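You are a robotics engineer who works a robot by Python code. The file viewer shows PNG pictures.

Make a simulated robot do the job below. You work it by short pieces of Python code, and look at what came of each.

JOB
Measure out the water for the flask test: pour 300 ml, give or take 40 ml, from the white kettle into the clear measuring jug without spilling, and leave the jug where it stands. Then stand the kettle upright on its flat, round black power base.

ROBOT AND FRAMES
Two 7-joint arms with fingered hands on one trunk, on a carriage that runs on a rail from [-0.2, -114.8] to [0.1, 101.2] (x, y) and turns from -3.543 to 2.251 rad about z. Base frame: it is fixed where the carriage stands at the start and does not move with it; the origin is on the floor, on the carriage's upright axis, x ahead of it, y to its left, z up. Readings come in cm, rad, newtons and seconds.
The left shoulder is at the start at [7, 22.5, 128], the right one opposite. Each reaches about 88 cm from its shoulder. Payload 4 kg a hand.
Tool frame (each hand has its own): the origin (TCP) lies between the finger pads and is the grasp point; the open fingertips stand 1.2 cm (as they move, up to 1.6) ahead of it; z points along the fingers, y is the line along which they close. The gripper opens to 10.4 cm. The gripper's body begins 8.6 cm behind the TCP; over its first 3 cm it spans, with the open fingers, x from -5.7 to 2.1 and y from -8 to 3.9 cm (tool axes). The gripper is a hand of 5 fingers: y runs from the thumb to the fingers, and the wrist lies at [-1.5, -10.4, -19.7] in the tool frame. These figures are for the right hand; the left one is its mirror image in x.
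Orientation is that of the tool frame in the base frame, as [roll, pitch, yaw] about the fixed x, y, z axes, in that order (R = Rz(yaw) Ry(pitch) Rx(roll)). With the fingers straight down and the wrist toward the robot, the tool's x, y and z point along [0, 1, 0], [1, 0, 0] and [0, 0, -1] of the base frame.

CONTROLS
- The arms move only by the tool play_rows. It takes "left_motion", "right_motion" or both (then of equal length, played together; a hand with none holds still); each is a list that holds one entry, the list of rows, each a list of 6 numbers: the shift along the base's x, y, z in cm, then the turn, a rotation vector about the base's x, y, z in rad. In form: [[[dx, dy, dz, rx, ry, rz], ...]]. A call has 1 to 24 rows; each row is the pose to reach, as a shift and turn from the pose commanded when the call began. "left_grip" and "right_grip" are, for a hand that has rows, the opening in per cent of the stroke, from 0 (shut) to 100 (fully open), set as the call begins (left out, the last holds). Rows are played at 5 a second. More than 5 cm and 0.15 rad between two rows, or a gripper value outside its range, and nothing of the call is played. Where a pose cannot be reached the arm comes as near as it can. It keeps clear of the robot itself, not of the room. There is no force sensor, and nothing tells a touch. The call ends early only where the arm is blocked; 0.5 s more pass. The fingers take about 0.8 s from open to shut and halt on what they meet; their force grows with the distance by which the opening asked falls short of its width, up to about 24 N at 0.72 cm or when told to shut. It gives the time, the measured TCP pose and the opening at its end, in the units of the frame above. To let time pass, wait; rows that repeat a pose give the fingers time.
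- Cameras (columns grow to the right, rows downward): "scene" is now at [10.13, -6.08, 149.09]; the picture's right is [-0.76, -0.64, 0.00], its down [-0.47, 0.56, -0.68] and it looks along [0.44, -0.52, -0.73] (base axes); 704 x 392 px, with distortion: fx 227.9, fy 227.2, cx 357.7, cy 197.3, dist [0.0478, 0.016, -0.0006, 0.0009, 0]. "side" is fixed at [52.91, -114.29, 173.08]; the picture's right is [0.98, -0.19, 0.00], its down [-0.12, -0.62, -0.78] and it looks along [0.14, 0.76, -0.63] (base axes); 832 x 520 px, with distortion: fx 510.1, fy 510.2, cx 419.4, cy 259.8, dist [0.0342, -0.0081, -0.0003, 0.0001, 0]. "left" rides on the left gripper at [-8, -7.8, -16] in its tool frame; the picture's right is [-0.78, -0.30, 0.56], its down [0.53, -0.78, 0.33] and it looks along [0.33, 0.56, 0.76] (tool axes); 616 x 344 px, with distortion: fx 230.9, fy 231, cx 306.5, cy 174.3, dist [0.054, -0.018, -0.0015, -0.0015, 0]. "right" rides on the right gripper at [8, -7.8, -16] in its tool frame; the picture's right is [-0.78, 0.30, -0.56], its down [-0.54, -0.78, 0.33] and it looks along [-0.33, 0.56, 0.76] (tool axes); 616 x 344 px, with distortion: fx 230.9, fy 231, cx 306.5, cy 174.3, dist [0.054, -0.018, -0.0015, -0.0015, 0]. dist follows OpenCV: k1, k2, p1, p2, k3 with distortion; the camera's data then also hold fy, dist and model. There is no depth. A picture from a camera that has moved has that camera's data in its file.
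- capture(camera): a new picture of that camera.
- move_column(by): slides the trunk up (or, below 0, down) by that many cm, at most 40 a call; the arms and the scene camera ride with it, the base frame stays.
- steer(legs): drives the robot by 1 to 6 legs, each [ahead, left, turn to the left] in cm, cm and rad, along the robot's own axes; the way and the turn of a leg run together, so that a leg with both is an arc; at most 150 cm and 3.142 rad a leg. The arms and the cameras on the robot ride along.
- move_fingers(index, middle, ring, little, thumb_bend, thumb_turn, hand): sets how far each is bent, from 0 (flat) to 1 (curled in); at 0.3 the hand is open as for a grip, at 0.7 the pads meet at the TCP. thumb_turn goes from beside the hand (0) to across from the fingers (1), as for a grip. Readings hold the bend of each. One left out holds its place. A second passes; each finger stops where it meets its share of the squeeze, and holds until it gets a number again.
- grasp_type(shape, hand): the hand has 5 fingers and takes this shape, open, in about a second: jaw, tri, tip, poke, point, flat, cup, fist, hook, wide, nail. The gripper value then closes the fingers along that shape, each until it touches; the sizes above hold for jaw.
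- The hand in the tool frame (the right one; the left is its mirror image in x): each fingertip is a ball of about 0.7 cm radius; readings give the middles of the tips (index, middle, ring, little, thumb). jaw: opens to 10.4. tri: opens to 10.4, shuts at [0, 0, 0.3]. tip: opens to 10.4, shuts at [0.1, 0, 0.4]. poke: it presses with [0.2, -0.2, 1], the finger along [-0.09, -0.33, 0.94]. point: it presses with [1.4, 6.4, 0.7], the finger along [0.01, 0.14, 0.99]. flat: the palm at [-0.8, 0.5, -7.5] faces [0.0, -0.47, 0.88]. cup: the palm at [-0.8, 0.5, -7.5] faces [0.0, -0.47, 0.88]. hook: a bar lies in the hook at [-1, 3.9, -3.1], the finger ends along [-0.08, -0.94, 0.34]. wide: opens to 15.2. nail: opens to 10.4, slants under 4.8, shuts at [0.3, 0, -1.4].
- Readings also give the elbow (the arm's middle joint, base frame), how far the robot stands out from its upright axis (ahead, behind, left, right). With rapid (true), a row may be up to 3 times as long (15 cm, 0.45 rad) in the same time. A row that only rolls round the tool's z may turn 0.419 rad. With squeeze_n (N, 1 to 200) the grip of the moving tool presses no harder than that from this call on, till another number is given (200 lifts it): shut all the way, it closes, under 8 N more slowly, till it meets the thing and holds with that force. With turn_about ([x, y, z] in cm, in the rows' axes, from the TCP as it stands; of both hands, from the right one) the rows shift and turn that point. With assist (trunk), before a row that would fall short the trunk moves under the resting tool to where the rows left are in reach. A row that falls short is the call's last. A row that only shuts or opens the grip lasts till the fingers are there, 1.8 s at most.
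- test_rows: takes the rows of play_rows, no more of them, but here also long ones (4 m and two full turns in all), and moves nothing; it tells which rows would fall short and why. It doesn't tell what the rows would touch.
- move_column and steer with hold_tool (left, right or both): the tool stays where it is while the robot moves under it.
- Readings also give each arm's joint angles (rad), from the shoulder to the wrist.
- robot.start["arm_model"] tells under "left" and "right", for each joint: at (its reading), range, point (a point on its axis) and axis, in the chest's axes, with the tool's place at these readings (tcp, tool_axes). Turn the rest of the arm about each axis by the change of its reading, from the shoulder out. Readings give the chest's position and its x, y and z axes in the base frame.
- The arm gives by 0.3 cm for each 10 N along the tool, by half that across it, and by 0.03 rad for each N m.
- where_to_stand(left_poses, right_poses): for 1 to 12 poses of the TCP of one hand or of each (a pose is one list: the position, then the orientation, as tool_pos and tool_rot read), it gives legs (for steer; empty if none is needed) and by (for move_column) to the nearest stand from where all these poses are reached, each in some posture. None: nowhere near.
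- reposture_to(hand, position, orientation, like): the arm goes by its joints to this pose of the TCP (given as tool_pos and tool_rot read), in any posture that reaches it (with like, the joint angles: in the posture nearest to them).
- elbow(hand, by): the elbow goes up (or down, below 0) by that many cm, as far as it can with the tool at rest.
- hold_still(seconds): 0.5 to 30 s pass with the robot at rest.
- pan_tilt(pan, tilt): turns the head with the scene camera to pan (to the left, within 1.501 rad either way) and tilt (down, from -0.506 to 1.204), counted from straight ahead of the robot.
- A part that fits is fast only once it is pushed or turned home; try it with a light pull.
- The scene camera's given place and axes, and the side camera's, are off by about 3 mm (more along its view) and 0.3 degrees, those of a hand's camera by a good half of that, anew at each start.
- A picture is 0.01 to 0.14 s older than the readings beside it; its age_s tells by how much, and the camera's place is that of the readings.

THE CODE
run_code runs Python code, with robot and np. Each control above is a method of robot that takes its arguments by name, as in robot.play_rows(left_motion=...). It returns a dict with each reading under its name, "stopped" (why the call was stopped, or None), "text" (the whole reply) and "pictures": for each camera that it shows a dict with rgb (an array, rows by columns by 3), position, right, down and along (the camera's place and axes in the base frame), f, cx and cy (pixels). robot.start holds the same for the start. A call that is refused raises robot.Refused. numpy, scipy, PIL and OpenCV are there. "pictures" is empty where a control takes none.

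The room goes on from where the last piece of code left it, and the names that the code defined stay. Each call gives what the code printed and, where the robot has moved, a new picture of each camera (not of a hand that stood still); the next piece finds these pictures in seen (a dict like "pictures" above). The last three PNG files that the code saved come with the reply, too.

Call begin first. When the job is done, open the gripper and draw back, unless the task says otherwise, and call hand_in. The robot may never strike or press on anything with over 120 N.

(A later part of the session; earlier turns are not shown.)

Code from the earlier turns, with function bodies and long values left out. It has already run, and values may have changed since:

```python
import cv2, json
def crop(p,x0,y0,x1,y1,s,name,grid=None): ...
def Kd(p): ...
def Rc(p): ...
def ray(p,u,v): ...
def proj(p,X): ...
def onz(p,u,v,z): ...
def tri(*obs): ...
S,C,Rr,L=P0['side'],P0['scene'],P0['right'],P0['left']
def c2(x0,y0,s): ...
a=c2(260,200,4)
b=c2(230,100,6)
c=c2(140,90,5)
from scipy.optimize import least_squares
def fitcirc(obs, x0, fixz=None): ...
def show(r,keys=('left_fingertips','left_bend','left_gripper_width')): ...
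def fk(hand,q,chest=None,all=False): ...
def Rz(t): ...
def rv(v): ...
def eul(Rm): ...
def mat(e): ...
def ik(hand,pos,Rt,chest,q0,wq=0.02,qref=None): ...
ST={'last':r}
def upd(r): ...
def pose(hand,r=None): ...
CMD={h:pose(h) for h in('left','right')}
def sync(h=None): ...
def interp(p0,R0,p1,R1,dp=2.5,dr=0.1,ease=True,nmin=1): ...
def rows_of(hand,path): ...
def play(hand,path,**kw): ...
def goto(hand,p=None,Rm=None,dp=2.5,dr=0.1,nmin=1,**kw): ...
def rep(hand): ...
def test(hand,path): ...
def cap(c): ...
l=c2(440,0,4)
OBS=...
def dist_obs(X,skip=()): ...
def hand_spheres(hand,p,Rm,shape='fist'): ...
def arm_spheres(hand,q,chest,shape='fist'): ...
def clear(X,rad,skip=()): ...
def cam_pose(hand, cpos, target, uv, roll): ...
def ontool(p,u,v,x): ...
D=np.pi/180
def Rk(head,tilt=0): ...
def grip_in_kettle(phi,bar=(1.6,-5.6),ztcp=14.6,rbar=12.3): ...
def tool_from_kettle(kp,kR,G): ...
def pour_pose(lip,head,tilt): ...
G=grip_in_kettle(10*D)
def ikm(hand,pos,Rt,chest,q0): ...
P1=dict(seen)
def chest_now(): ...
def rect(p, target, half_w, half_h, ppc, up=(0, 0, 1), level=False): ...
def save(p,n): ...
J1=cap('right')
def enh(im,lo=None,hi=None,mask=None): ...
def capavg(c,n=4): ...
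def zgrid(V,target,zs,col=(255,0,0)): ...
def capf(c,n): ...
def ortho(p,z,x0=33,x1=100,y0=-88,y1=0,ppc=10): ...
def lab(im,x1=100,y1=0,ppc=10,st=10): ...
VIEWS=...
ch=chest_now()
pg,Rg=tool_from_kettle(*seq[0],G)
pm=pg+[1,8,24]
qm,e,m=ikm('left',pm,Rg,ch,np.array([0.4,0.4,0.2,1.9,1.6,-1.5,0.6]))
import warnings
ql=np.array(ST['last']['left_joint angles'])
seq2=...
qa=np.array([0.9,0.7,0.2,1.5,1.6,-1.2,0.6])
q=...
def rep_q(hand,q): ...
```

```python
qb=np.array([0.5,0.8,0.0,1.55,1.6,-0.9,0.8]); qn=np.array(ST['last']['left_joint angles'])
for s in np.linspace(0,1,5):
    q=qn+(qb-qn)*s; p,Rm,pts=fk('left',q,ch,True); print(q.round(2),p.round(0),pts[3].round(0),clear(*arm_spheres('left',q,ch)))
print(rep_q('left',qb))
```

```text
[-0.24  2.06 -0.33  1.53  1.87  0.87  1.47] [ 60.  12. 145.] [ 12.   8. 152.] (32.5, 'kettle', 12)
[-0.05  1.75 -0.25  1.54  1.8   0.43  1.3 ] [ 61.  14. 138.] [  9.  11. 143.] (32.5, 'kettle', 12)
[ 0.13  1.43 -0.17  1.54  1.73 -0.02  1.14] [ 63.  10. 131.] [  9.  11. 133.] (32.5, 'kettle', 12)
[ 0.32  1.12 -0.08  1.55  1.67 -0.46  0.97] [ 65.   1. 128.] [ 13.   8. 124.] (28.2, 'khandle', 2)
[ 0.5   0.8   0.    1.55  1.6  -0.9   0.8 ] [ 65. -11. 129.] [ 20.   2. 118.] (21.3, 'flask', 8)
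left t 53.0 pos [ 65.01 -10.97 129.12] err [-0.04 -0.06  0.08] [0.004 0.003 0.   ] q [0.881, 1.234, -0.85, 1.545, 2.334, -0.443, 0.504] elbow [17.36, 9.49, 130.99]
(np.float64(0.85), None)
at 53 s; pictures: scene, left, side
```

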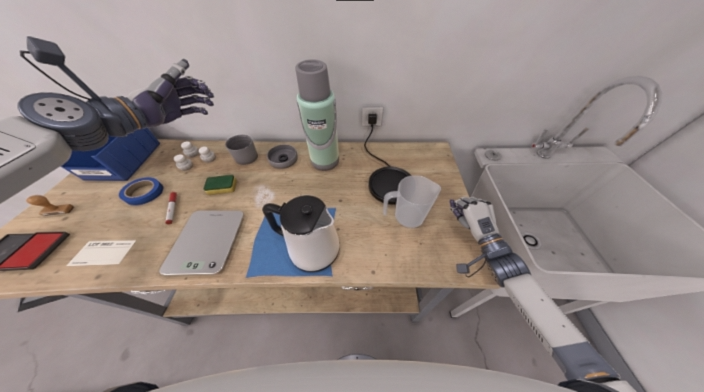

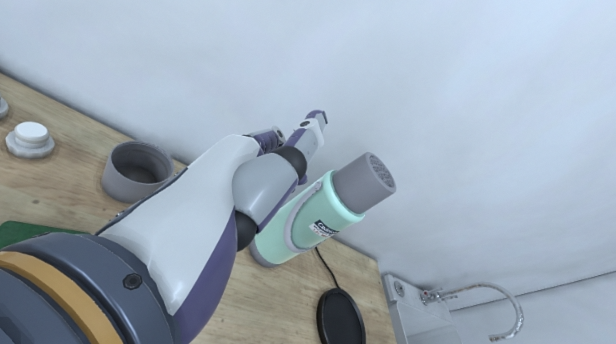

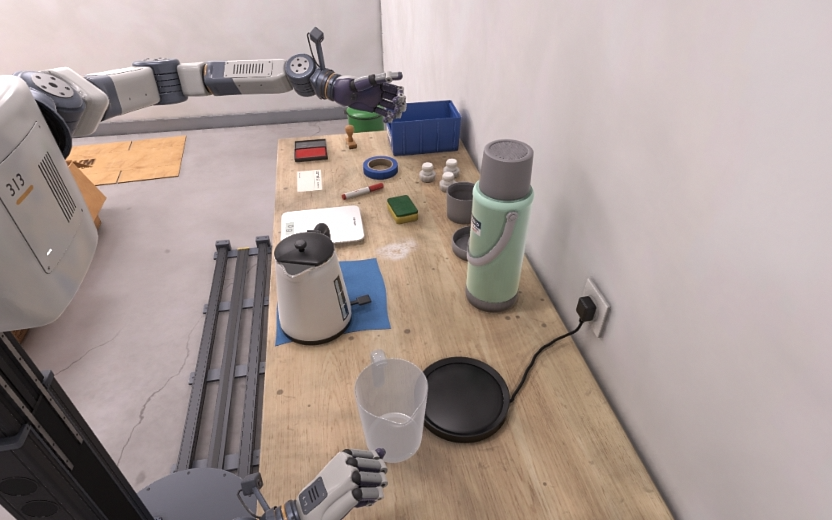

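```python
r=upd(robot.elbow(hand='left',by=-16)); rep('left'); print(r['stopped'])
test('left',[(pm,Rg)]+[tool_from_kettle(kp,kR,G) for kp,kR in seq2])
```

```text
left t 54.8 pos [ 65.17 -10.84 129.06] err [0.12 0.07 0.02] [0.002 0.003 0.002] q [0.527, 0.623, 0.178, 1.546, 1.417, -1.091, 0.792] elbow [22.04, -2.36, 115.12]
None
every row is in reach
left fingertips at the last pose, as now bent (base frame): [[60.3, -56.7, 123.2], [61.0, -55.1, 122.4], [61.0, -53.2, 122.7], [60.8, -51.2, 124.3], [61.1, -61.0, 125.6]]
at 55 s; pictures: scene, side
```

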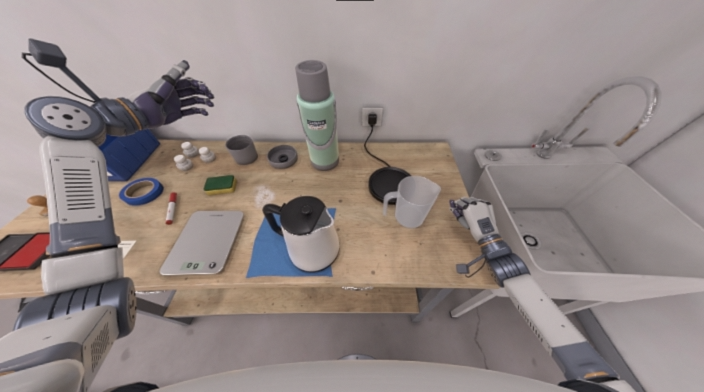

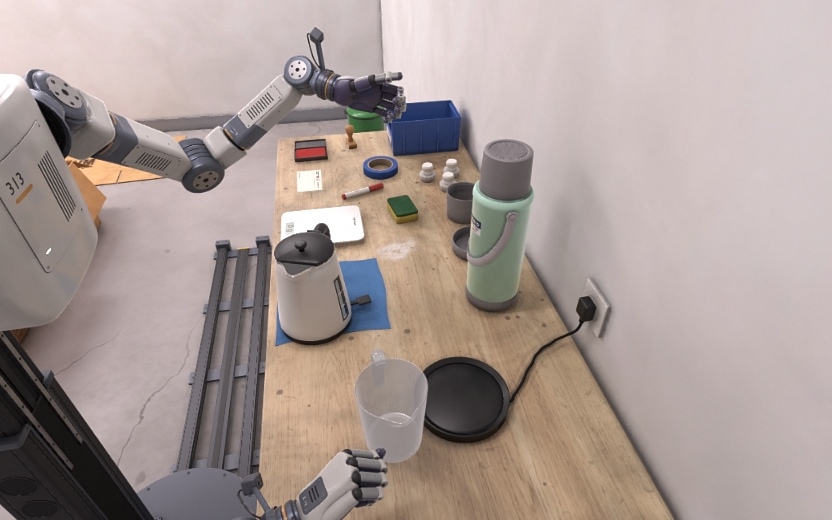

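```python
ql=np.array(ST['last']['left_joint angles'])
for cp in ([26,-18,108],[28,-22,114],[32,-10,112]):
  for roll in (0,0.5,1.0):
    p,Rm=cam_pose('left',cp,[47.5,-24,102],(450,160),roll)
    q,e,m=ikm('left',p,Rm,ch,ql)
    print(cp,roll,p.round(1),round(e,2),round(m,2),q.round(2),fk('left',q,ch,True)[2][3].round(0),clear(*arm_spheres('left',q,ch,'jaw')))
```

```text
[26, -18, 108] 0 [ 42.6 -12.4  99.4] 0.0 0.5 [-0.63  0.34  0.18  2.01  0.29  0.05  0.6 ] [-10. -11. 111.] (3.6, 'table', 14)
[26, -18, 108] 0.5 [ 44.2 -11.8 104.5] 0.0 0.43 [-0.63  0.52  0.16  2.09  0.68  0.12 -0.13] [ -9.  -5. 113.] (4.1, 'khandle', 12)
[26, -18, 108] 1.0 [ 45.  -13.8 109.5] 0.0 0.32 [-0.64  0.65  0.15  2.2   0.71  0.1  -0.55] [ -8.  -1. 115.] (2.5, 'khandle', 12)
[28, -22, 114] 0 [ 40.4 -13.3 101.7] 0.0 0.2 [-0.64  0.24  0.17  2.32 -0.12 -0.55  0.86] [-11. -14. 110.] (6.3, 'khandle', 12)
[28, -22, 114] 0.5 [ 43.3 -12.7 106.2] 0.0 0.16 [-0.56  0.35  0.21  2.35  0.08 -0.54  0.32] [ -8. -10. 110.] (3.7, 'khandle', 12)
[28, -22, 114] 1.0 [ 45.7 -14.6 110.5] 0.0 0.11 [-0.44  0.42  0.18  2.4   0.29 -0.62 -0.26] [ -5.  -8. 109.] (2.4, 'khandle', 12)
[32, -10, 112] 0 [ 48.  -11.2 100.9] 0.0 0.69 [-0.31  0.48  0.32  1.83  1.58 -0.69 -0.64] [ -1.  -6. 109.] (4.2, 'scale', 14)
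[32, -10, 112] 0.5 [ 50.4 -12.  105.7] 0.0 0.66 [-0.28  0.66  0.23  1.85  1.84 -0.62 -1.17] [  1.  -1. 112.] (3.8, 'khandle', 8)
[32, -10, 112] 1.0 [ 50.8 -14.7 110.3] 0.0 0.58 [-0.23  0.73  0.2   1.93  1.91 -0.68 -1.58] [  3.   1. 113.] (2.2, 'khandle', 8)
at 55 s; pictures: none, as the robot has not moved
```

```python
VIEWS.append(('left',capf('left',3))); VIEWS.append(('scene',capf('scene',8))); VIEWS[0]=('side',capf('side',6))
KN=np.array([(64.4,-38.5),(37.4,-49.6),(87.2,-38.8),(89.4,-38.8),(94.4,-42.4),(52.2,-38.3),(47,-65.7),(81,-76.5),(89.5,-84.5),(43,-53.8),(62.5,-83.7),(74.5,-18.5)])
def detect(p,z=90.2,off=(0,0),rad=1.0):
    im=ortho(p,z,ppc=10); g=np.log(im.astype(float).mean(2)+5); dog=cv2.GaussianBlur(g,(0,0),3.5)-cv2.GaussianBlur(g,(0,0),9)
    out={}
    for k,(x,y) in enumerate(KN+off):
        i,j=int(round((100-x)*10)),int(round(-y*10)); n=int(rad*10)
        w=dog[i-n:i+n+1,j-n:j+n+1]; a_,b_=np.unravel_index(np.argmin(w),w.shape)
        if a_ in(0,2*n) or b_ in(0,2*n) or not(-0.2<w.min()<-0.015): continue
        ii,jj=i-n+a_,j-n+b_
        if im[ii-10:ii+10,jj-10:jj+10].min()<25: continue
        di=0.5*(dog[ii-1,jj]-dog[ii+1,jj])/(dog[ii-1,jj]+dog[ii+1,jj]-2*dog[ii,jj]); dj=0.5*(dog[ii,jj-1]-dog[ii,jj+1])/(dog[ii,jj-1]+dog[ii,jj+1]-2*dog[ii,jj])
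        X=[100-(ii+di)/10,-(jj+dj)/10,z]; out[k]=(proj(p,X)[0],X)
    return out
DET=[]; tiles=[]
for n,p in VIEWS:
    d=detect(p,off=(0.2,0.9) if n=='side' else (0.3,0.3) if n=='scene' else (0,0),rad=1.2); DET.append(d)
    im=ortho(p,90.2,ppc=6).copy()
    for k,(uv,X) in d.items(): cv2.circle(im,(int(-X[1]*6),int((100-X[0])*6)),9,(255,0,0),1); cv2.putText(im,str(k),(int(-X[1]*6)+9,int((100-X[0])*6)),0,0.4,(255,0,0),1)
    cv2.putText(im,str(len(tiles))+n,(5,20),0,0.6,(255,255,0),2); tiles.append(im)
while len(tiles)%3: tiles.append(tiles[0]*0)
save(np.vstack([np.hstack(tiles[i:i+3]) for i in range(0,len(tiles),3)]),'a.png')
```

```text
at 55 s; pictures: a.png
```

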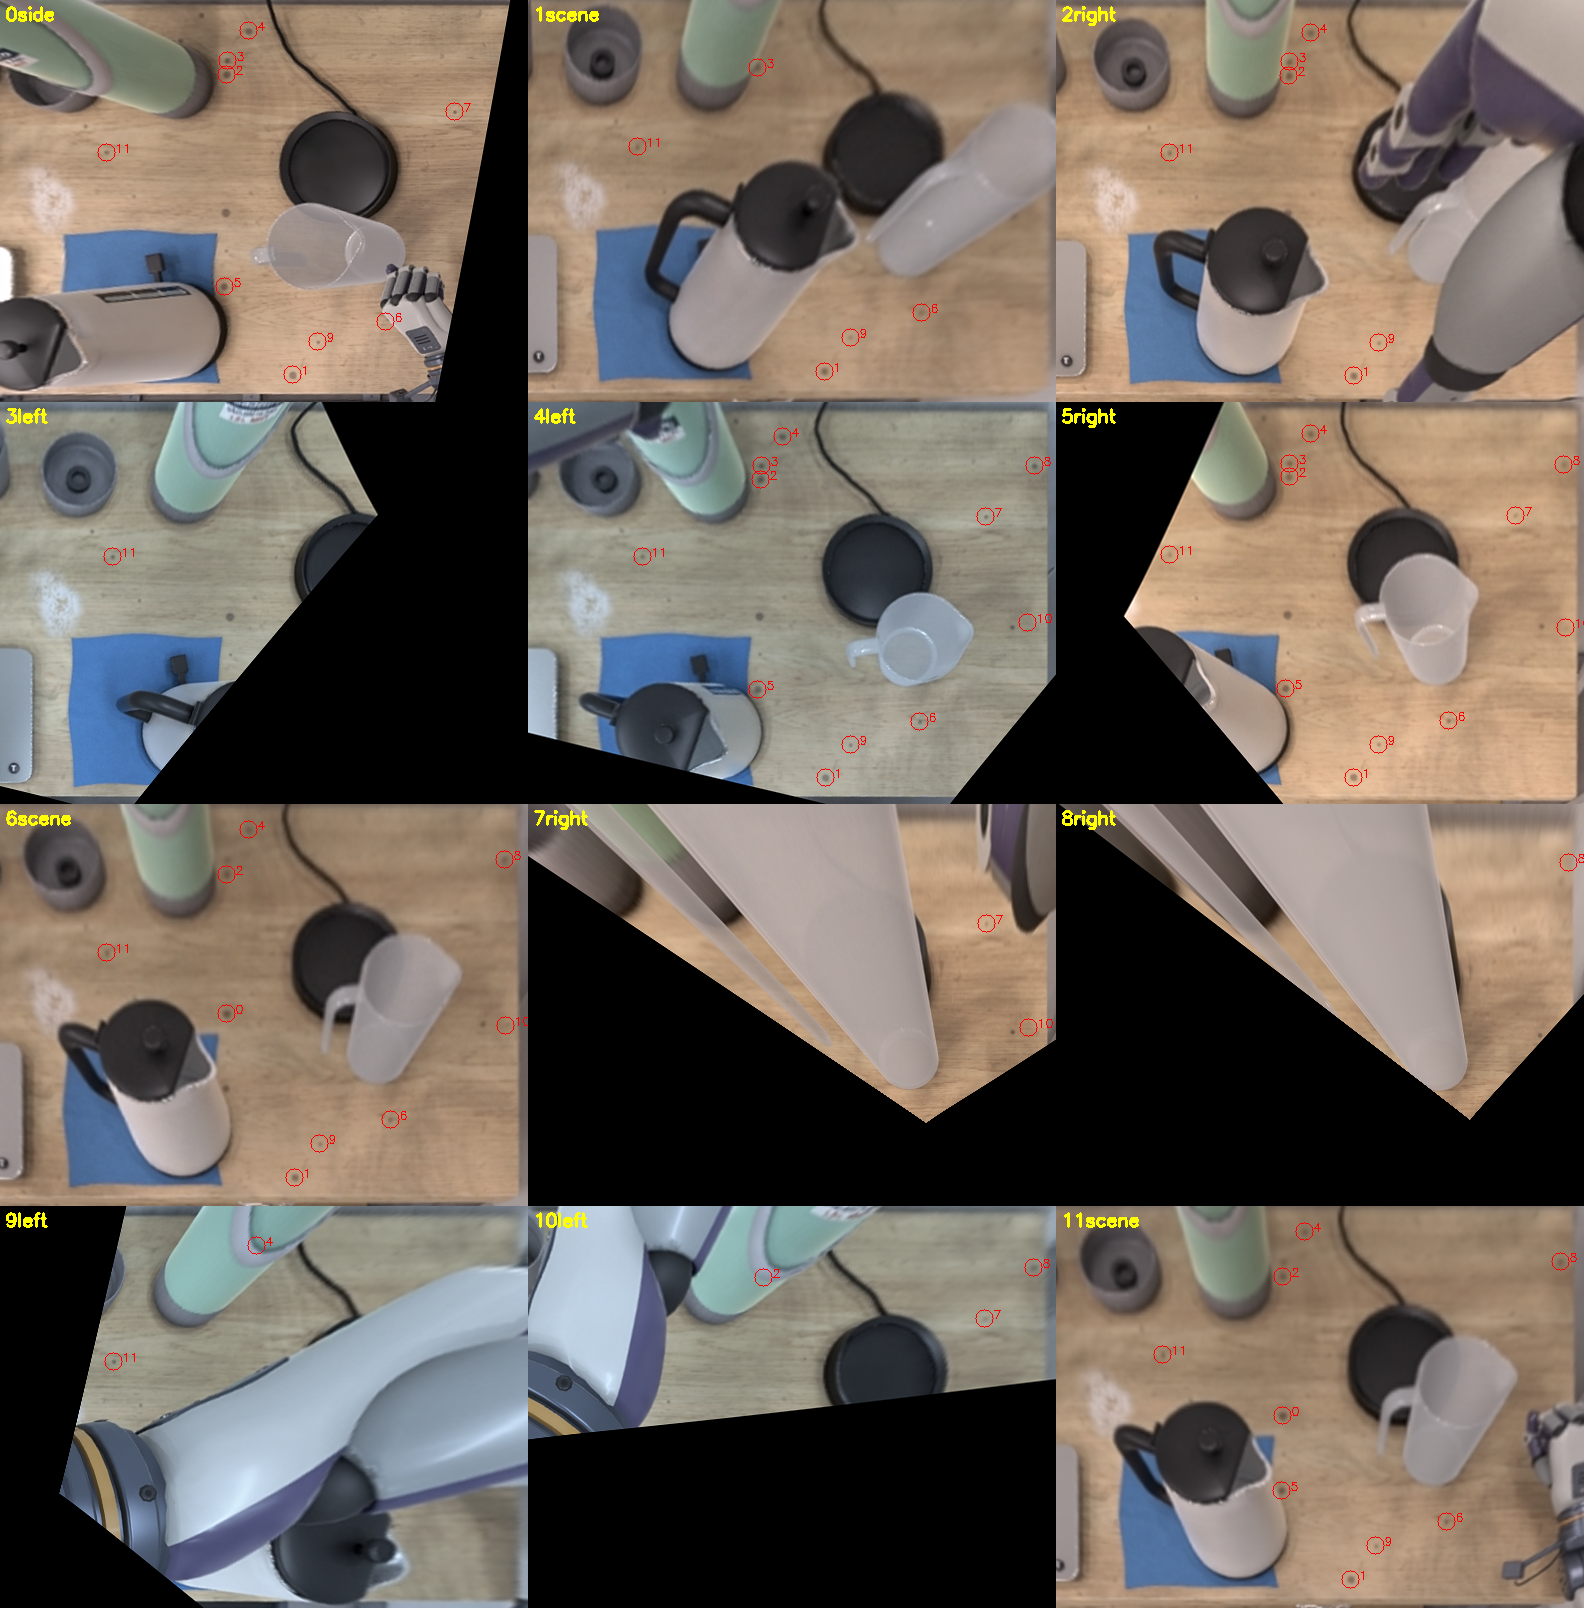

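```python
KN[10]=(62.3,-80.8)
import inspect
def detect(p,z=90.2,off=(0,0),rad=1.0):
    im=ortho(p,z,ppc=10); g=np.log(im.astype(float).mean(2)+5); dog=cv2.GaussianBlur(g,(0,0),3.5)-cv2.GaussianBlur(g,(0,0),9)
    out={}
    for k,(x,y) in enumerate(KN+off):
        i,j=int(round((100-x)*10)),int(round(-y*10)); n=int(rad*10)
        w=dog[i-n:i+n+1,j-n:j+n+1]; a_,b_=np.unravel_index(np.argmin(w),w.shape)
        if a_ in(0,2*n) or b_ in(0,2*n) or not(-0.35<w.min()<-0.015): continue
        ii,jj=i-n+a_,j-n+b_
        if im[ii-10:ii+10,jj-10:jj+10].min()<25: continue
        di=0.5*(dog[ii-1,jj]-dog[ii+1,jj])/(dog[ii-1,jj]+dog[ii+1,jj]-2*dog[ii,jj]); dj=0.5*(dog[ii,jj-1]-dog[ii,jj+1])/(dog[ii,jj-1]+dog[ii,jj+1]-2*dog[ii,jj])
        X=[100-(ii+di)/10,-(jj+dj)/10,z]; out[k]=(proj(p,X)[0],X)
    return out
DET=[detect(p,off=(0.2,0.9) if n=='side' else (0.3,0.3) if n=='scene' else (0,0),rad=1.2) for n,p in VIEWS]
for v,ks in {0:[6,10],1:[3,0,2,5],2:[0,5,6,7,8,10],9:[4,0,1,5,6,9,2,3,7,8,10],10:[2,3,4,0],8:[0,2,3,4,5,11],7:[0,2,3,4,5,11,8],6:[2,5],11:[2,5,10]}.items():
    for k in ks: DET[v].pop(k,None)
print([list(d) for d in DET])
names=['side','scene','left','right']
def corr(p,d):
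    R0=Rc(p); R1=R0@rv(d[3:6]); q=dict(p); q['position']=np.array(p['position'])+R0@d[:3]; q['right'],q['down'],q['along']=R1.T; return q
sig={'side':[.3,.3,.6,.0052,.0052,.0052],'scene':[.3,.3,.6,.0052,.0052,.0052],'left':[.17,.17,.3,.003,.003,.003],'right':[.17,.17,.3,.003,.003,.003]}
nv=len(VIEWS)
def unpack(x): return {n:x[6*i:6*i+6]*sig[n] for i,n in enumerate(names)},x[24],x[25:25+2*len(KN)].reshape(-1,2),x[25+2*len(KN):].reshape(nv,6)
def resba(x):
    cs,z,kn,pv_=unpack(x); out=[x[:24],pv_.ravel()]
    for i,((n,p),d) in enumerate(zip(VIEWS,DET)):
        if not d: continue
        q=corr(p,cs[n]+pv_[i]*np.array([.06,.06,.06,.0015,.0015,.0015])*(n!='side'))
        ks=list(d); e=(proj(q,np.c_[kn[ks],np.full(len(ks),z)])-np.array([d[k][0] for k in ks])).ravel()/0.3
        out.append(np.sign(e)*np.sqrt(2*(np.sqrt(1+e*e)-1)))
    return np.concatenate(out)
sol=least_squares(resba,np.r_[np.zeros(24),90.2,KN.ravel(),np.zeros(6*nv)],max_nfev=30)
CS,ZT,KN2,_=unpack(sol.x); cov=np.linalg.pinv(sol.jac.T@sol.jac)
print('table z',ZT,np.sqrt(cov[24,24]),sol.cost); print({n:v.round(4) for n,v in CS.items()}); print(KN2.round(2)); print(np.abs(sol.fun[24+6*nv:]).round(1))
def fix(n,p): return corr(p,CS[n])
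```

```text
[[0, 1, 2, 3, 4, 5, 7, 9, 11], [1, 6, 9, 11], [1, 2, 3, 4, 9, 11], [0, 11], [0, 1, 2, 3, 4, 5, 6, 7, 8, 9, 10, 11], [0, 1, 2, 3, 4, 5, 6, 7, 8, 9, 10, 11], [0, 1, 4, 6, 8, 9, 10, 11], [7, 10], [8], [11], [7, 8], [0, 1, 4, 6, 8, 9, 11]]
table z 89.95410185279556 0.1114120054460181 19.97075613933655
{'side': array([-0.1291,  0.1938, -0.142 , -0.0053,  0.0018, -0.0002]), 'scene': array([-0.0071,  0.1975,  0.5837, -0.0042,  0.0077,  0.0026]), 'left': array([-0.0526, -0.1662, -0.158 , -0.0003, -0.0013,  0.0002]), 'right': array([-0.0367, -0.0004,  0.1775,  0.0012, -0.0015, -0.0011])}
[[ 64.53 -38.44]
 [ 37.47 -49.53]
 [ 87.48 -38.68]
 [ 89.8  -38.76]
 [ 94.69 -42.27]
 [ 52.28 -38.21]
 [ 46.97 -65.41]
 [ 81.26 -76.44]
 [ 89.77 -84.59]
 [ 42.97 -53.74]
 [ 62.72 -80.82]
 [ 74.57 -18.81]]
[0.1 0.1 0.1 0.3 0.2 0.1 0.1 0.1 0.  0.2 0.  0.1 0.4 0.1 0.1 0.1 0.5 0.1
 0.1 0.6 0.1 0.4 0.  0.1 0.3 0.3 0.3 0.  0.1 0.1 0.2 0.1 0.3 0.2 0.1 0.2
 0.2 0.7 0.3 0.1 0.3 0.3 0.2 0.2 0.3 0.  0.4 0.1 0.  0.2 0.  0.2 0.2 0.1
 0.  0.3 0.2 0.  0.1 0.3 0.  0.1 0.  0.  0.  0.2 0.1 0.5 0.1 0.1 0.4 0.
 0.  0.  0.2 0.3 0.1 0.2 0.2 0.1 0.  0.3 0.4 0.1 0.2 0.  0.  0.3 0.4 0.7
 0.1 0.2 0.1 0.1 0.2 0.  0.1 0.3 0.3 0.2 0.  0.  0.1 0.  0.2 0.5 1.  0.3
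 0.  0.  3.9 0.2 0.2 0.3 0.  0.1 0.4 0.4 0.  0.1 0.2 0.1 0.2 0.1 0.1 0.2
 0.3 0.3 0.1 0.  0.1 0.3]
at 55 s; pictures: none, as the robot has not moved
```

```python
S_,C_,R_,L_=fix('side',S),fix('scene',C),fix('right',Rr),fix('left',L)
L1,R1_,C1=fix('left',P1['left']),fix('right',P1['right']),fix('scene',VIEWS[11][1])
print('kettle foot',fitcirc([(S_,[a(100,537),a(150,568),a(210,578),a(280,565),a(340,528)]),(C_,[b(440,858),b(540,887),b(640,852),b(690,800)]),(R_,[c(240,570),c(290,640)])],[45,-30,7,90.2]))
print('kettle rim',fitcirc([(S_,[a(58,212),a(90,165),a(150,136),a(220,131),a(280,155),a(298,195),a(270,240)]),(C_,[b(356,500),b(390,430),b(460,394),b(400,570),b(500,590),b(590,560)]),(R_,[c(385,360),c(420,280),c(520,243),c(620,280),c(678,370),c(420,470),c(500,520)])],[45,-30,5,110]))
print('knob',tri((S_,*a(161,175)),(C_,*b(519,425)),(R_,*c(590,385))))
print('spout',tri((S_,*a(132,308)),(C_,*b(670,425)),(R_,*c(677,537))))
print('top root',tri((C_,*b(368,574)),(R_,*c(408,268)),(L_,*l(635,845))))
print('top bend',tri((C_,*b(243,625)),(R_,*c(305,178)),(L_,*l(365,875)),(S_,*a(248,112))))
print('low bend',tri((C_,*b(288,800)),(R_,*c(248,283)),(L_,*l(320,922))))
print('low root',tri((C_,*b(398,786)),(R_,*c(305,372)),(L_,*l(465,920))))
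V1c=rect(fix('right',J1),[58,-62.9,98],12,11,45)
ims=[rect(p,[47,-26,101],12,13,25)['rgb'] for p in (C_,R_,L_,fix('scene',VIEWS[11][1]),L1,S_)]
ims=[np.clip(i,0,255).astype('u1') for i in ims]
save(np.vstack([np.hstack(ims[:3]),np.hstack(ims[3:])]),'a.png')
```

```text
kettle foot (array([ 45.39, -31.23,   7.97,  90.69]), np.float64(0.18))
kettle rim (array([ 45.25, -31.3 ,   5.94, 109.82]), np.float64(0.45))
knob (array([ 44.76, -32.36, 112.35]), [0.04, 0.09, 0.09])
spout (array([ 42.79, -38.74, 109.38]), [0.17, 0.18, 0.13])
top root (array([ 46.91, -25.13, 108.34]), [0.32, 0.33, 0.26])
top bend (array([ 48.95, -20.15, 107.11]), [0.41, 0.1, 0.42, 0.2])
low bend (array([ 49.25, -19.54,  96.07]), [0.17, 0.08, 0.16])
low root (array([ 47.4 , -23.76,  94.46]), [0.34, 0.31, 0.35])
at 55 s; pictures: a.png
```

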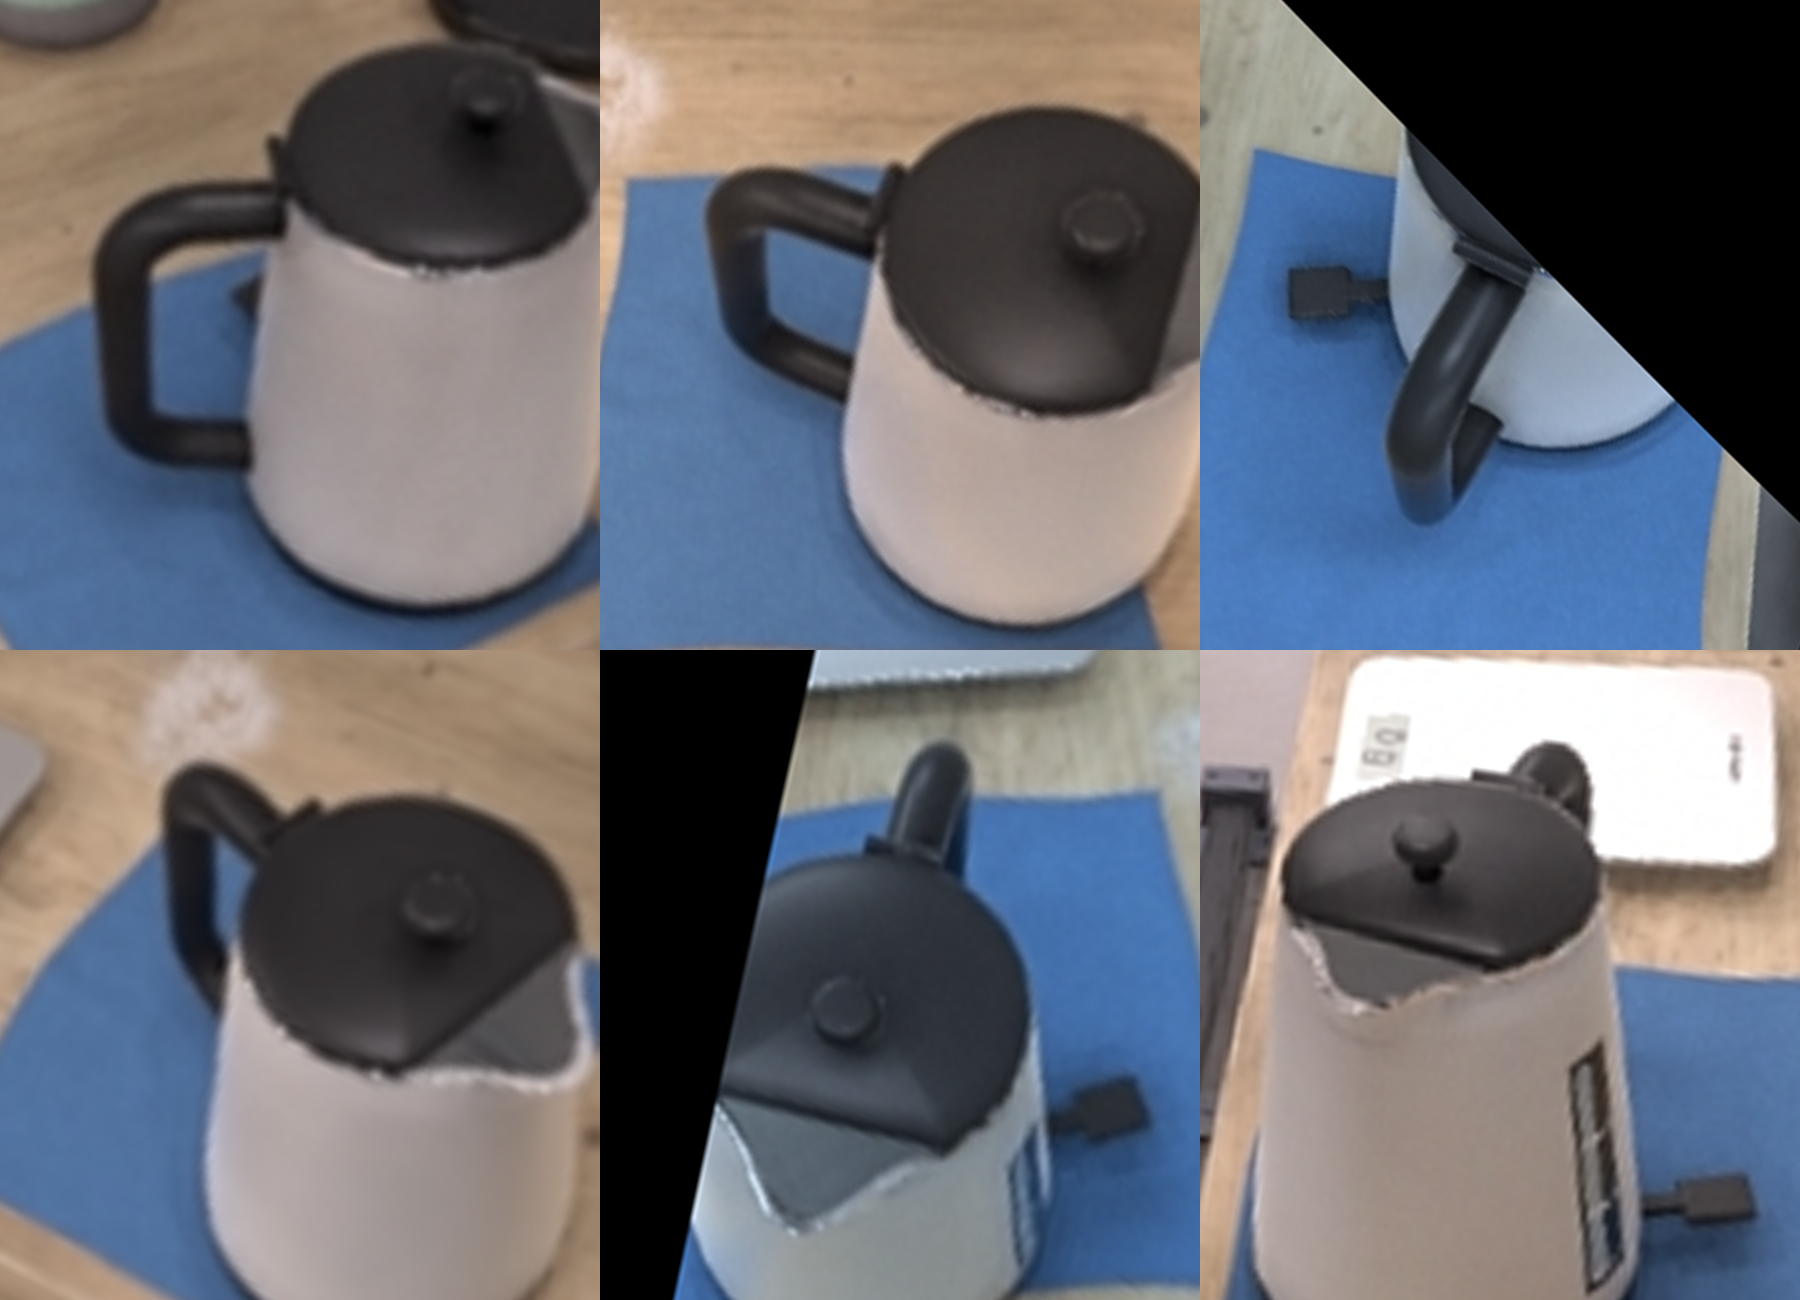

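```python
KC=np.array([45.33,-31.27,90.1]); KH=-108.6*D
def plane_img(p,O,ex,ey,xr,yr,ppc):
    xs=np.arange(xr[0],xr[1],1/ppc); ys=np.arange(yr[1],yr[0],-1/ppc); XX,YY=np.meshgrid(xs,ys)
    X=np.array(O)+XX[...,None]*np.array(ex)+YY[...,None]*np.array(ey)
    Xc=(X-np.array(p['position']))@Rc(p); zz=np.where(Xc[...,2]>1,Xc[...,2],1e-3); x=Xc[...,0]/zz; y=Xc[...,1]/zz
    k1,k2,p1,p2,k3=p['dist']; r2=np.minimum(x*x+y*y,4); g=1+k1*r2+k2*r2*r2
    xd=x*g+2*p1*x*y+p2*(r2+2*x*x); yd=y*g+p1*(r2+2*y*y)+2*p2*x*y
    im=cv2.remap(np.clip(p['rgb'],0,255).astype('u1'),np.clip(xd*p['f']+p['cx'],-9,3000).astype('f4'),np.clip(yd*p['fy']+p['cy'],-9,3000).astype('f4'),cv2.INTER_CUBIC)
    return im
def gridded(im,xr,yr,ppc,st=2):
    im=im.copy(); ov=im.copy()
    for x in np.arange(np.ceil(xr[0]/st)*st,xr[1],st): X=int((x-xr[0])*ppc); cv2.line(ov,(X,0),(X,im.shape[0]),(255,255,0),1); cv2.putText(im,'%g'%x,(X+2,12),0,0.4,(255,0,0),1)
    for y in np.arange(np.ceil(yr[0]/st)*st,yr[1],st): Y=int((yr[1]-y)*ppc); cv2.line(ov,(0,Y),(im.shape[1],Y),(255,255,0),1); cv2.putText(im,'%g'%y,(2,Y-2),0,0.4,(255,0,0),1)
    return (0.7*im+0.3*ov).astype('u1')
ex=Rz(KH)[:,0]; xr,yr=(-16,-3),(0,23)
save(np.hstack([gridded(plane_img(p,KC,ex,[0,0,1],xr,yr,40),xr,yr,40) for p in (C_,R_,C1)]),'a.png')
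```

```text
at 55 s; pictures: a.png
```

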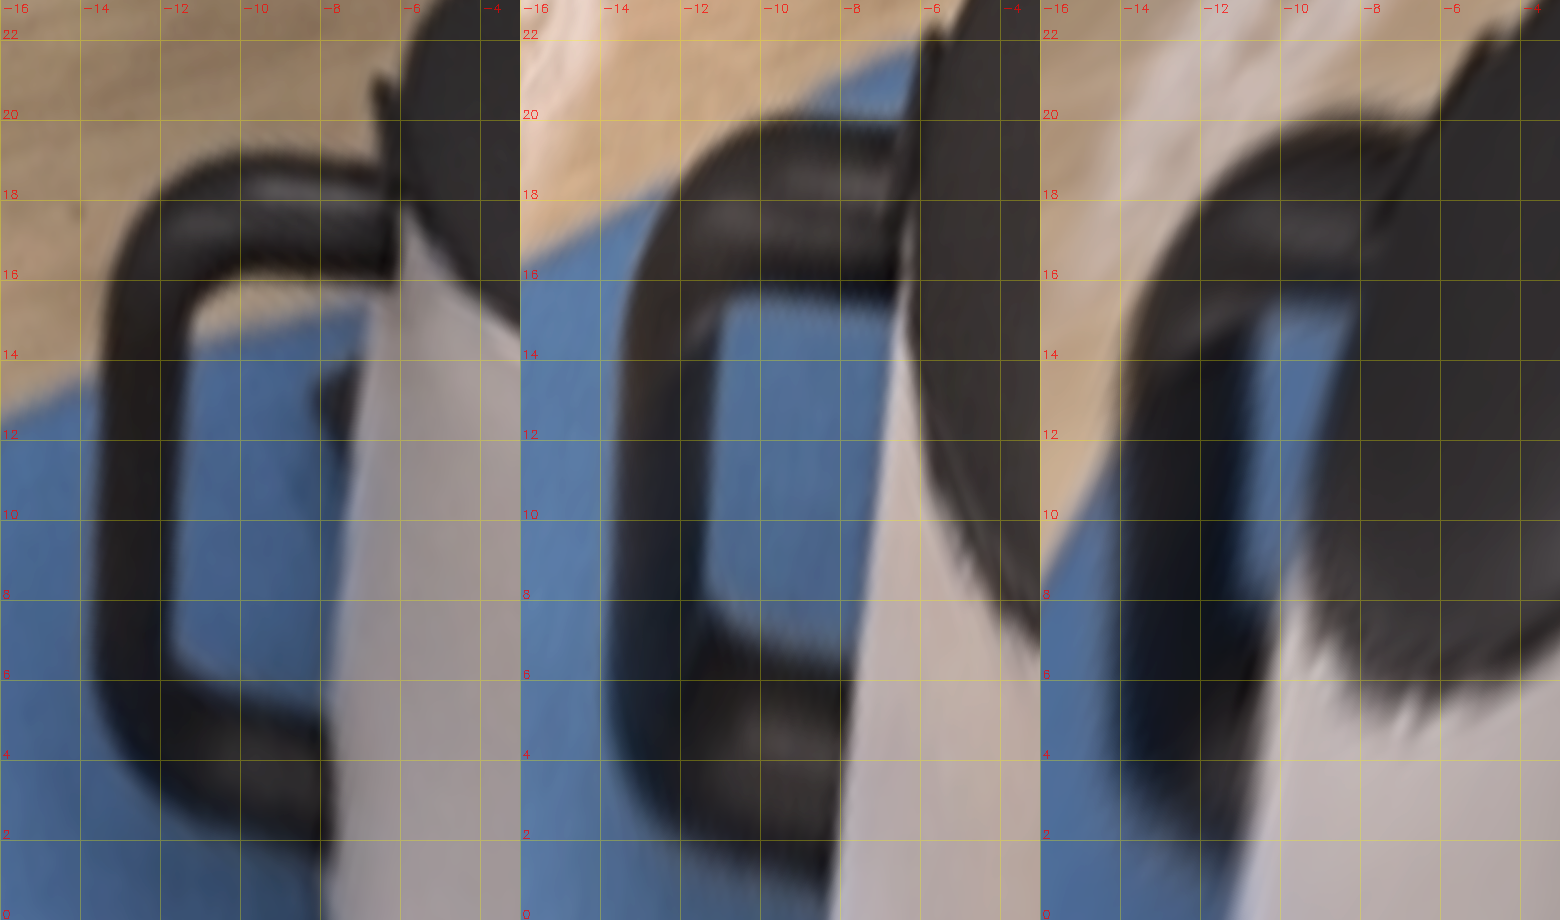

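```python
OBS['kettle']=(45.33,-31.27,8,113); OBS['jug']=(58,-63.2,6.1,104.6)
qr=np.array(ST['last']['right_joint angles']); ch=chest_now()
for cp in ([24,-28,107],[22,-30,104],[26,-30,110],[20,-26,106]):
  for uv,roll in (((130,160),0),((130,160),-0.5),((130,160),0.4),((200,100),-1.0)):
    p,Rm=cam_pose('right',cp,[49,-20,104],uv,roll)
    q,e,m=ikm('right',p,Rm,ch,qr)
    print(cp,uv,roll,p.round(1),round(e,2),round(m,2),q.round(2),fk('right',q,ch,True)[2][[3,5]].round(0).tolist(),clear(*arm_spheres('right',q,ch)))
```

```text
[24, -28, 107] (130, 160) 0 [ 41.3 -34.1 100.7] 0.0 0.21 [-0.33 -0.19 -0.83  1.58  1.08  0.88 -0.9 ] [[-2.0, -59.0, 106.0], [19.0, -36.0, 102.0]] (-3.2, 'kettle', 8)
[24, -28, 107] (130, 160) -0.5 [ 42.2 -34.7 106.5] 0.0 0.31 [-0.25 -0.09 -0.92  1.74  1.11  0.82 -1.43] [[-0.0, -63.0, 105.0], [20.0, -38.0, 105.0]] (-4.1, 'kettle', 8)
[24, -28, 107] (130, 160) 0.4 [ 40.1 -31.7  96.8] 0.01 0.15 [-0.33 -0.25 -0.84  1.45  1.18  0.95 -0.56] [[-2.0, -58.0, 107.0], [18.0, -33.0, 100.0]] (-3.0, 'kettle', 8)
[24, -28, 107] (200, 100) -1.0 [ 42.5 -33.9 106.3] 0.0 0.16 [-0.37 -0.24 -0.82  1.86  1.5   0.56 -2.39] [[-3.0, -58.0, 107.0], [21.0, -37.0, 111.0]] (-5.3, 'kettle', 8)
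[22, -30, 104] (130, 160) 0 [ 40.1 -35.1  99.4] 0.0 0.31 [-0.28 -0.09 -0.88  1.52  0.99  0.97 -0.69] [[-1.0, -63.0, 105.0], [18.0, -38.0, 98.0]] (-1.3, 'kettle', 8)
[22, -30, 104] (130, 160) -0.5 [ 40.4 -35.9 105.3] 0.0 0.38 [-0.28 -0.03 -0.9   1.69  0.88  0.86 -1.15] [[-1.0, -65.0, 105.0], [19.0, -40.0, 102.0]] (-1.5, 'kettle', 8)
[22, -30, 104] (130, 160) 0.4 [ 39.2 -32.6  95.4] 0.0 0.24 [-0.27 -0.16 -0.89  1.38  1.11  1.01 -0.35] [[-0.0, -61.0, 105.0], [17.0, -35.0, 96.0]] (-1.6, 'kettle', 8)
[22, -30, 104] (200, 100) -1.0 [ 40.7 -35.1 105.1] 0.0 0.29 [-0.38 -0.11 -0.84  1.85  1.22  0.55 -2.01] [[-4.0, -62.0, 106.0], [19.0, -40.0, 107.0]] (-3.3, 'kettle', 8)
[26, -30, 110] (130, 160) 0 [ 43.  -34.7 102. ] 0.0 0.13 [-0.43 -0.27 -0.68  1.75  1.22  0.55 -1.18] [[-5.0, -57.0, 108.0], [21.0, -39.0, 106.0]] (-4.3, 'kettle', 8)
[26, -30, 110] (130, 160) -0.5 [ 44.6 -34.9 107.7] 0.0 0.24 [-0.3  -0.16 -0.78  1.87  1.37  0.52 -1.74] [[-1.0, -61.0, 106.0], [23.0, -40.0, 109.0]] (-4.2, 'kettle', 11)
[26, -30, 110] (130, 160) 0.4 [ 41.1 -32.6  98.1] 0.0 0.22 [-0.32 -0.18 -0.84  1.65  1.51  0.83 -0.92] [[-2.0, -60.0, 106.0], [20.0, -36.0, 104.0]] (-4.0, 'kettle', 8)
[26, -30, 110] (200, 100) -1.0 [ 44.8 -34.1 107.4] 0.0 0.13 [-0.31 -0.27 -0.76  1.96 -1.05 -0.56  0.17] [[-1.0, -57.0, 107.0], [24.0, -39.0, 115.0]] (-4.9, 'kettle', 11)
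[20, -26, 106] (130, 160) 0 [ 36.8 -33.9 100.4] 0.0 0.21 [-0.35 -0.19 -0.94  1.5   1.02  1.14 -0.84] [[-3.0, -59.0, 106.0], [14.0, -33.0, 101.0]] (0.8, 'kettle', 8)
[20, -26, 106] (130, 160) -0.5 [ 37.4 -34.6 106.3] 0.0 0.31 [-0.3  -0.1  -1.03  1.67  0.99  1.06 -1.38] [[-2.0, -62.0, 105.0], [15.0, -35.0, 104.0]] (0.3, 'kettle', 8)
[20, -26, 106] (130, 160) 0.4 [ 36.  -31.3  96.4] 0.0 0.11 [-0.38 -0.29 -0.88  1.35  1.05  1.14 -0.43] [[-4.0, -56.0, 108.0], [14.0, -31.0, 99.0]] (1.0, 'kettle', 8)
[20, -26, 106] (200, 100) -1.0 [ 37.8 -33.8 106. ] 0.0 0.21 [-0.41 -0.19 -0.97  1.82  1.25  0.8  -2.15] [[-5.0, -59.0, 107.0], [16.0, -35.0, 110.0]] (-1.2, 'kettle', 8)
at 55 s; pictures: none, as the robot has not moved
```

```python
PHI=5*D
def gpose(bar,zt=14.6,phi=None): return tool_from_kettle(KC,Rk(KH),grip_in_kettle(PHI if phi is None else phi,bar,zt,12.45))
p0_,Rg=gpose((-0.5,5))
goto('left',p0_+[0,3,17],Rg,dp=3,dr=0.12,left_grip=100)
goto('left',p0_,Rg,dp=2)
print(ST['last']['left_fingertips'])
def handle_pts(kp,kR):
    c_=np.array([(-6.2,17.4),(-8,17.65),(-9.5,17.8),(-10.6,17.6),(-11.5,17.0),(-12.05,16.1),(-12.3,15),(-12.4,13),(-12.5,11),(-12.6,9),(-12.7,7),(-12.3,5.2),(-11,4.2),(-8,3.5)])
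    return kp+np.c_[c_[:,0],0*c_[:,0],c_[:,1]]@kR.T
def circ(rad,z,n=48,cx=0): th=np.linspace(0,2*np.pi,n); return np.c_[cx+rad*np.cos(th),rad*np.sin(th),np.full(n,z)]
def kettle_lines(kp,kR):
    return [handle_pts(kp,kR),kp+circ(7.97,0.6)@kR.T,kp+circ(5.94,19.7)@kR.T,kp+circ(1.3,22.25,16,1.2)@kR.T,kp+np.array([[5.2,2.8,19.6],[7.9,0,19.3],[5.2,-2.8,19.6]])@kR.T]
def draw(V,lines,col=(255,0,0),pts=None):
    im=np.clip(V['rgb'],0,255).astype('u1').copy()
    for Ln in lines:
        ok=((Ln-V['position'])@np.array(V['along']))>1
        if ok.sum()>1: cv2.polylines(im,[(proj(V,Ln[ok])*16).astype(np.int32)],False,col,1,cv2.LINE_AA,4)
    if pts is not None:
        for u,v in proj(V,pts): cv2.circle(im,(int(u),int(v)),3,(0,255,0),-1)
    return im
def tipsW(h='left'):
    p,Rm=pose(h); return p+np.array(ST['last'][h+'_fingertips'])@Rm.T
def look_grip(kp=None,kR=None,tg=None,n=3):
    kp=KC if kp is None else kp; kR=Rk(KH) if kR is None else kR
    tg=kp+kR@[-10,0,14] if tg is None else tg
    ims=[]
    for c_ in('scene','side','left'):
        V=rect(fix(c_,capf(c_,n)),tg,12,12,25); ims.append(draw(V,kettle_lines(kp,kR),pts=tipsW()))
    save(np.hstack(ims),'a.png')
look_grip()
```

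```text
left t 57.3 pos [ 51.7  -12.21 121.65] err [-0.06 -0.12 -0.05] [-0.001  0.005  0.005] q [0.478, 0.579, 0.237, 1.197, 2.002, -1.74, 0.262] elbow [21.66, -3.13, 113.98]
left t 60.2 pos [ 51.72 -15.14 104.65] err [-0.04 -0.05 -0.05] [-0.001  0.005  0.005] q [0.476, 0.464, 0.152, 0.766, 1.864, -1.773, -0.222] elbow [22.5, -6.9, 112.16]
[[-0.75, 3.31, -1.74], [1.02, 3.67, -1.17], [2.86, 3.11, -1.56], [4.6, 2.1, -3.13], [-4.98, 4.79, -4.07]]
at 60 s; pictures: scene, left, side, a.png
```

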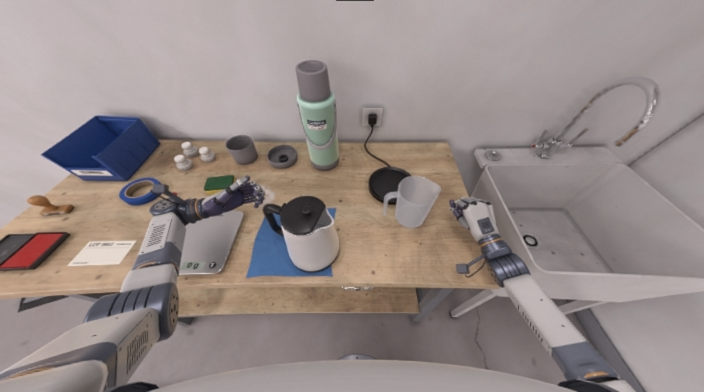

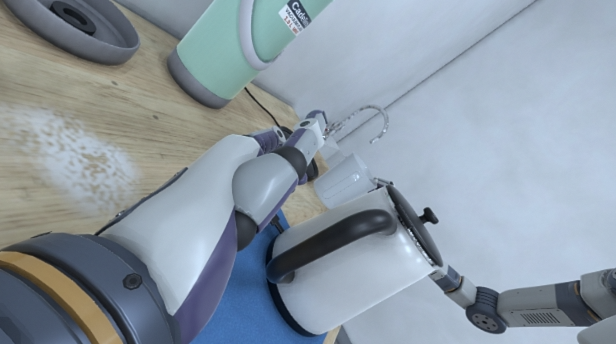

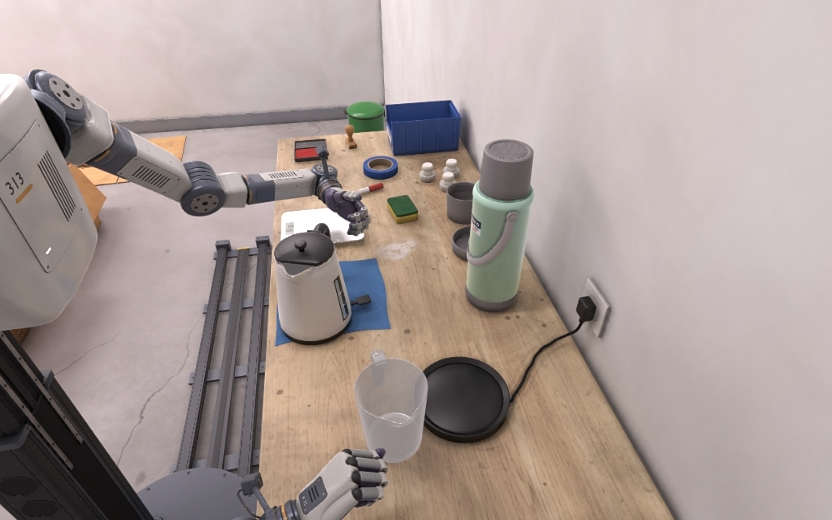

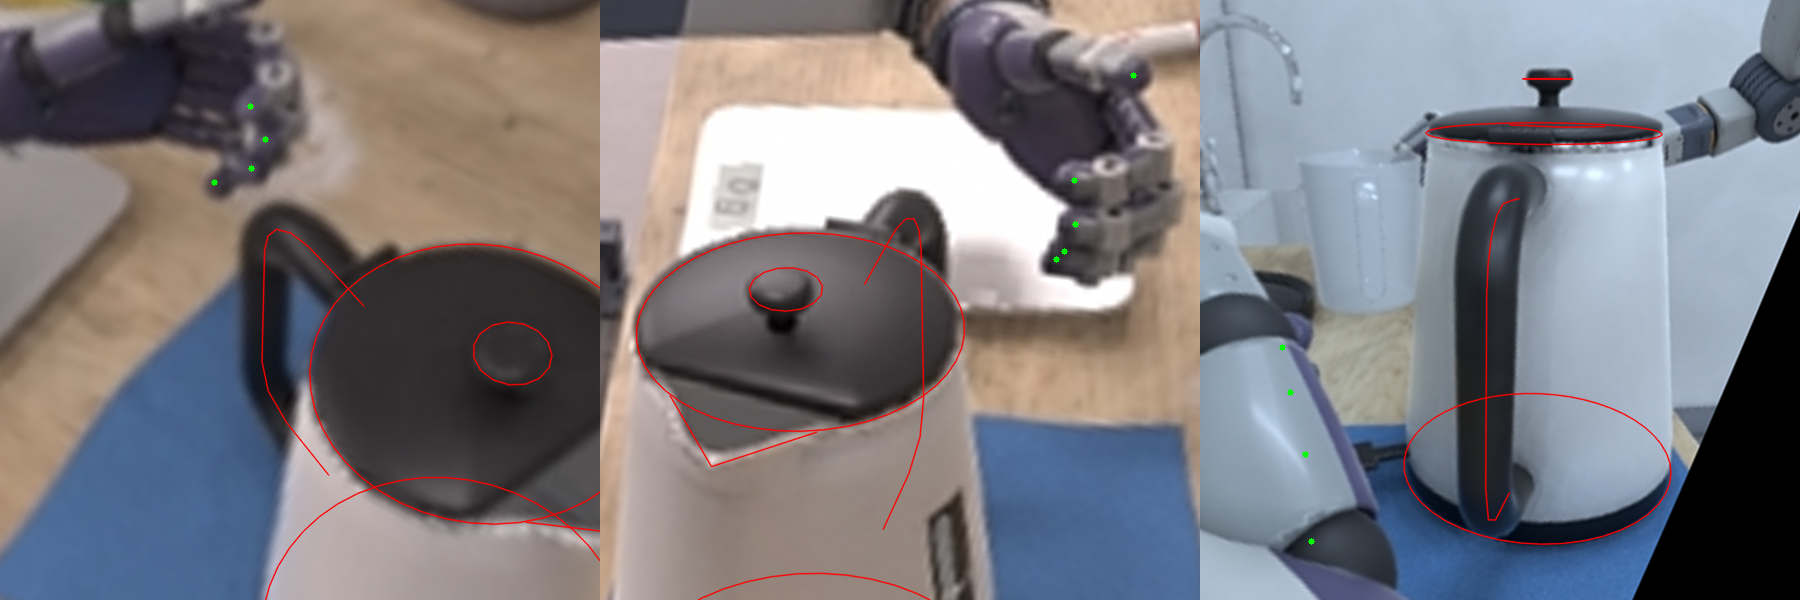

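```python
KL0=capf('left',3)
goto('left',*gpose((-0.5,-1.5)),dp=1.5)
goto('left',*gpose((-0.4,-4.8)),dp=0.7)
print(ST['last']['left_fingertips'])
look_grip()
```

```text
left t 62.0 pos [ 49.22 -21.15 104.73] err [ 0.06 -0.1   0.03] [-0.001  0.005  0.005] q [0.286, 0.375, 0.176, 1.101, 1.864, -1.656, -0.099] elbow [17.71, -9.62, 108.46]
left t 63.9 pos [ 47.67 -24.01 104.62] err [-0.08  0.02 -0.08] [0.    0.006 0.006] q [0.213, 0.332, 0.173, 1.227, 1.85, -1.604, -0.061] elbow [15.55, -10.91, 106.93]
[[-0.75, 3.31, -1.74], [1.02, 3.67, -1.17], [2.86, 3.11, -1.56], [4.6, 2.1, -3.13], [-4.98, 4.79, -4.07]]
at 64 s; pictures: scene, left, side, a.png
```

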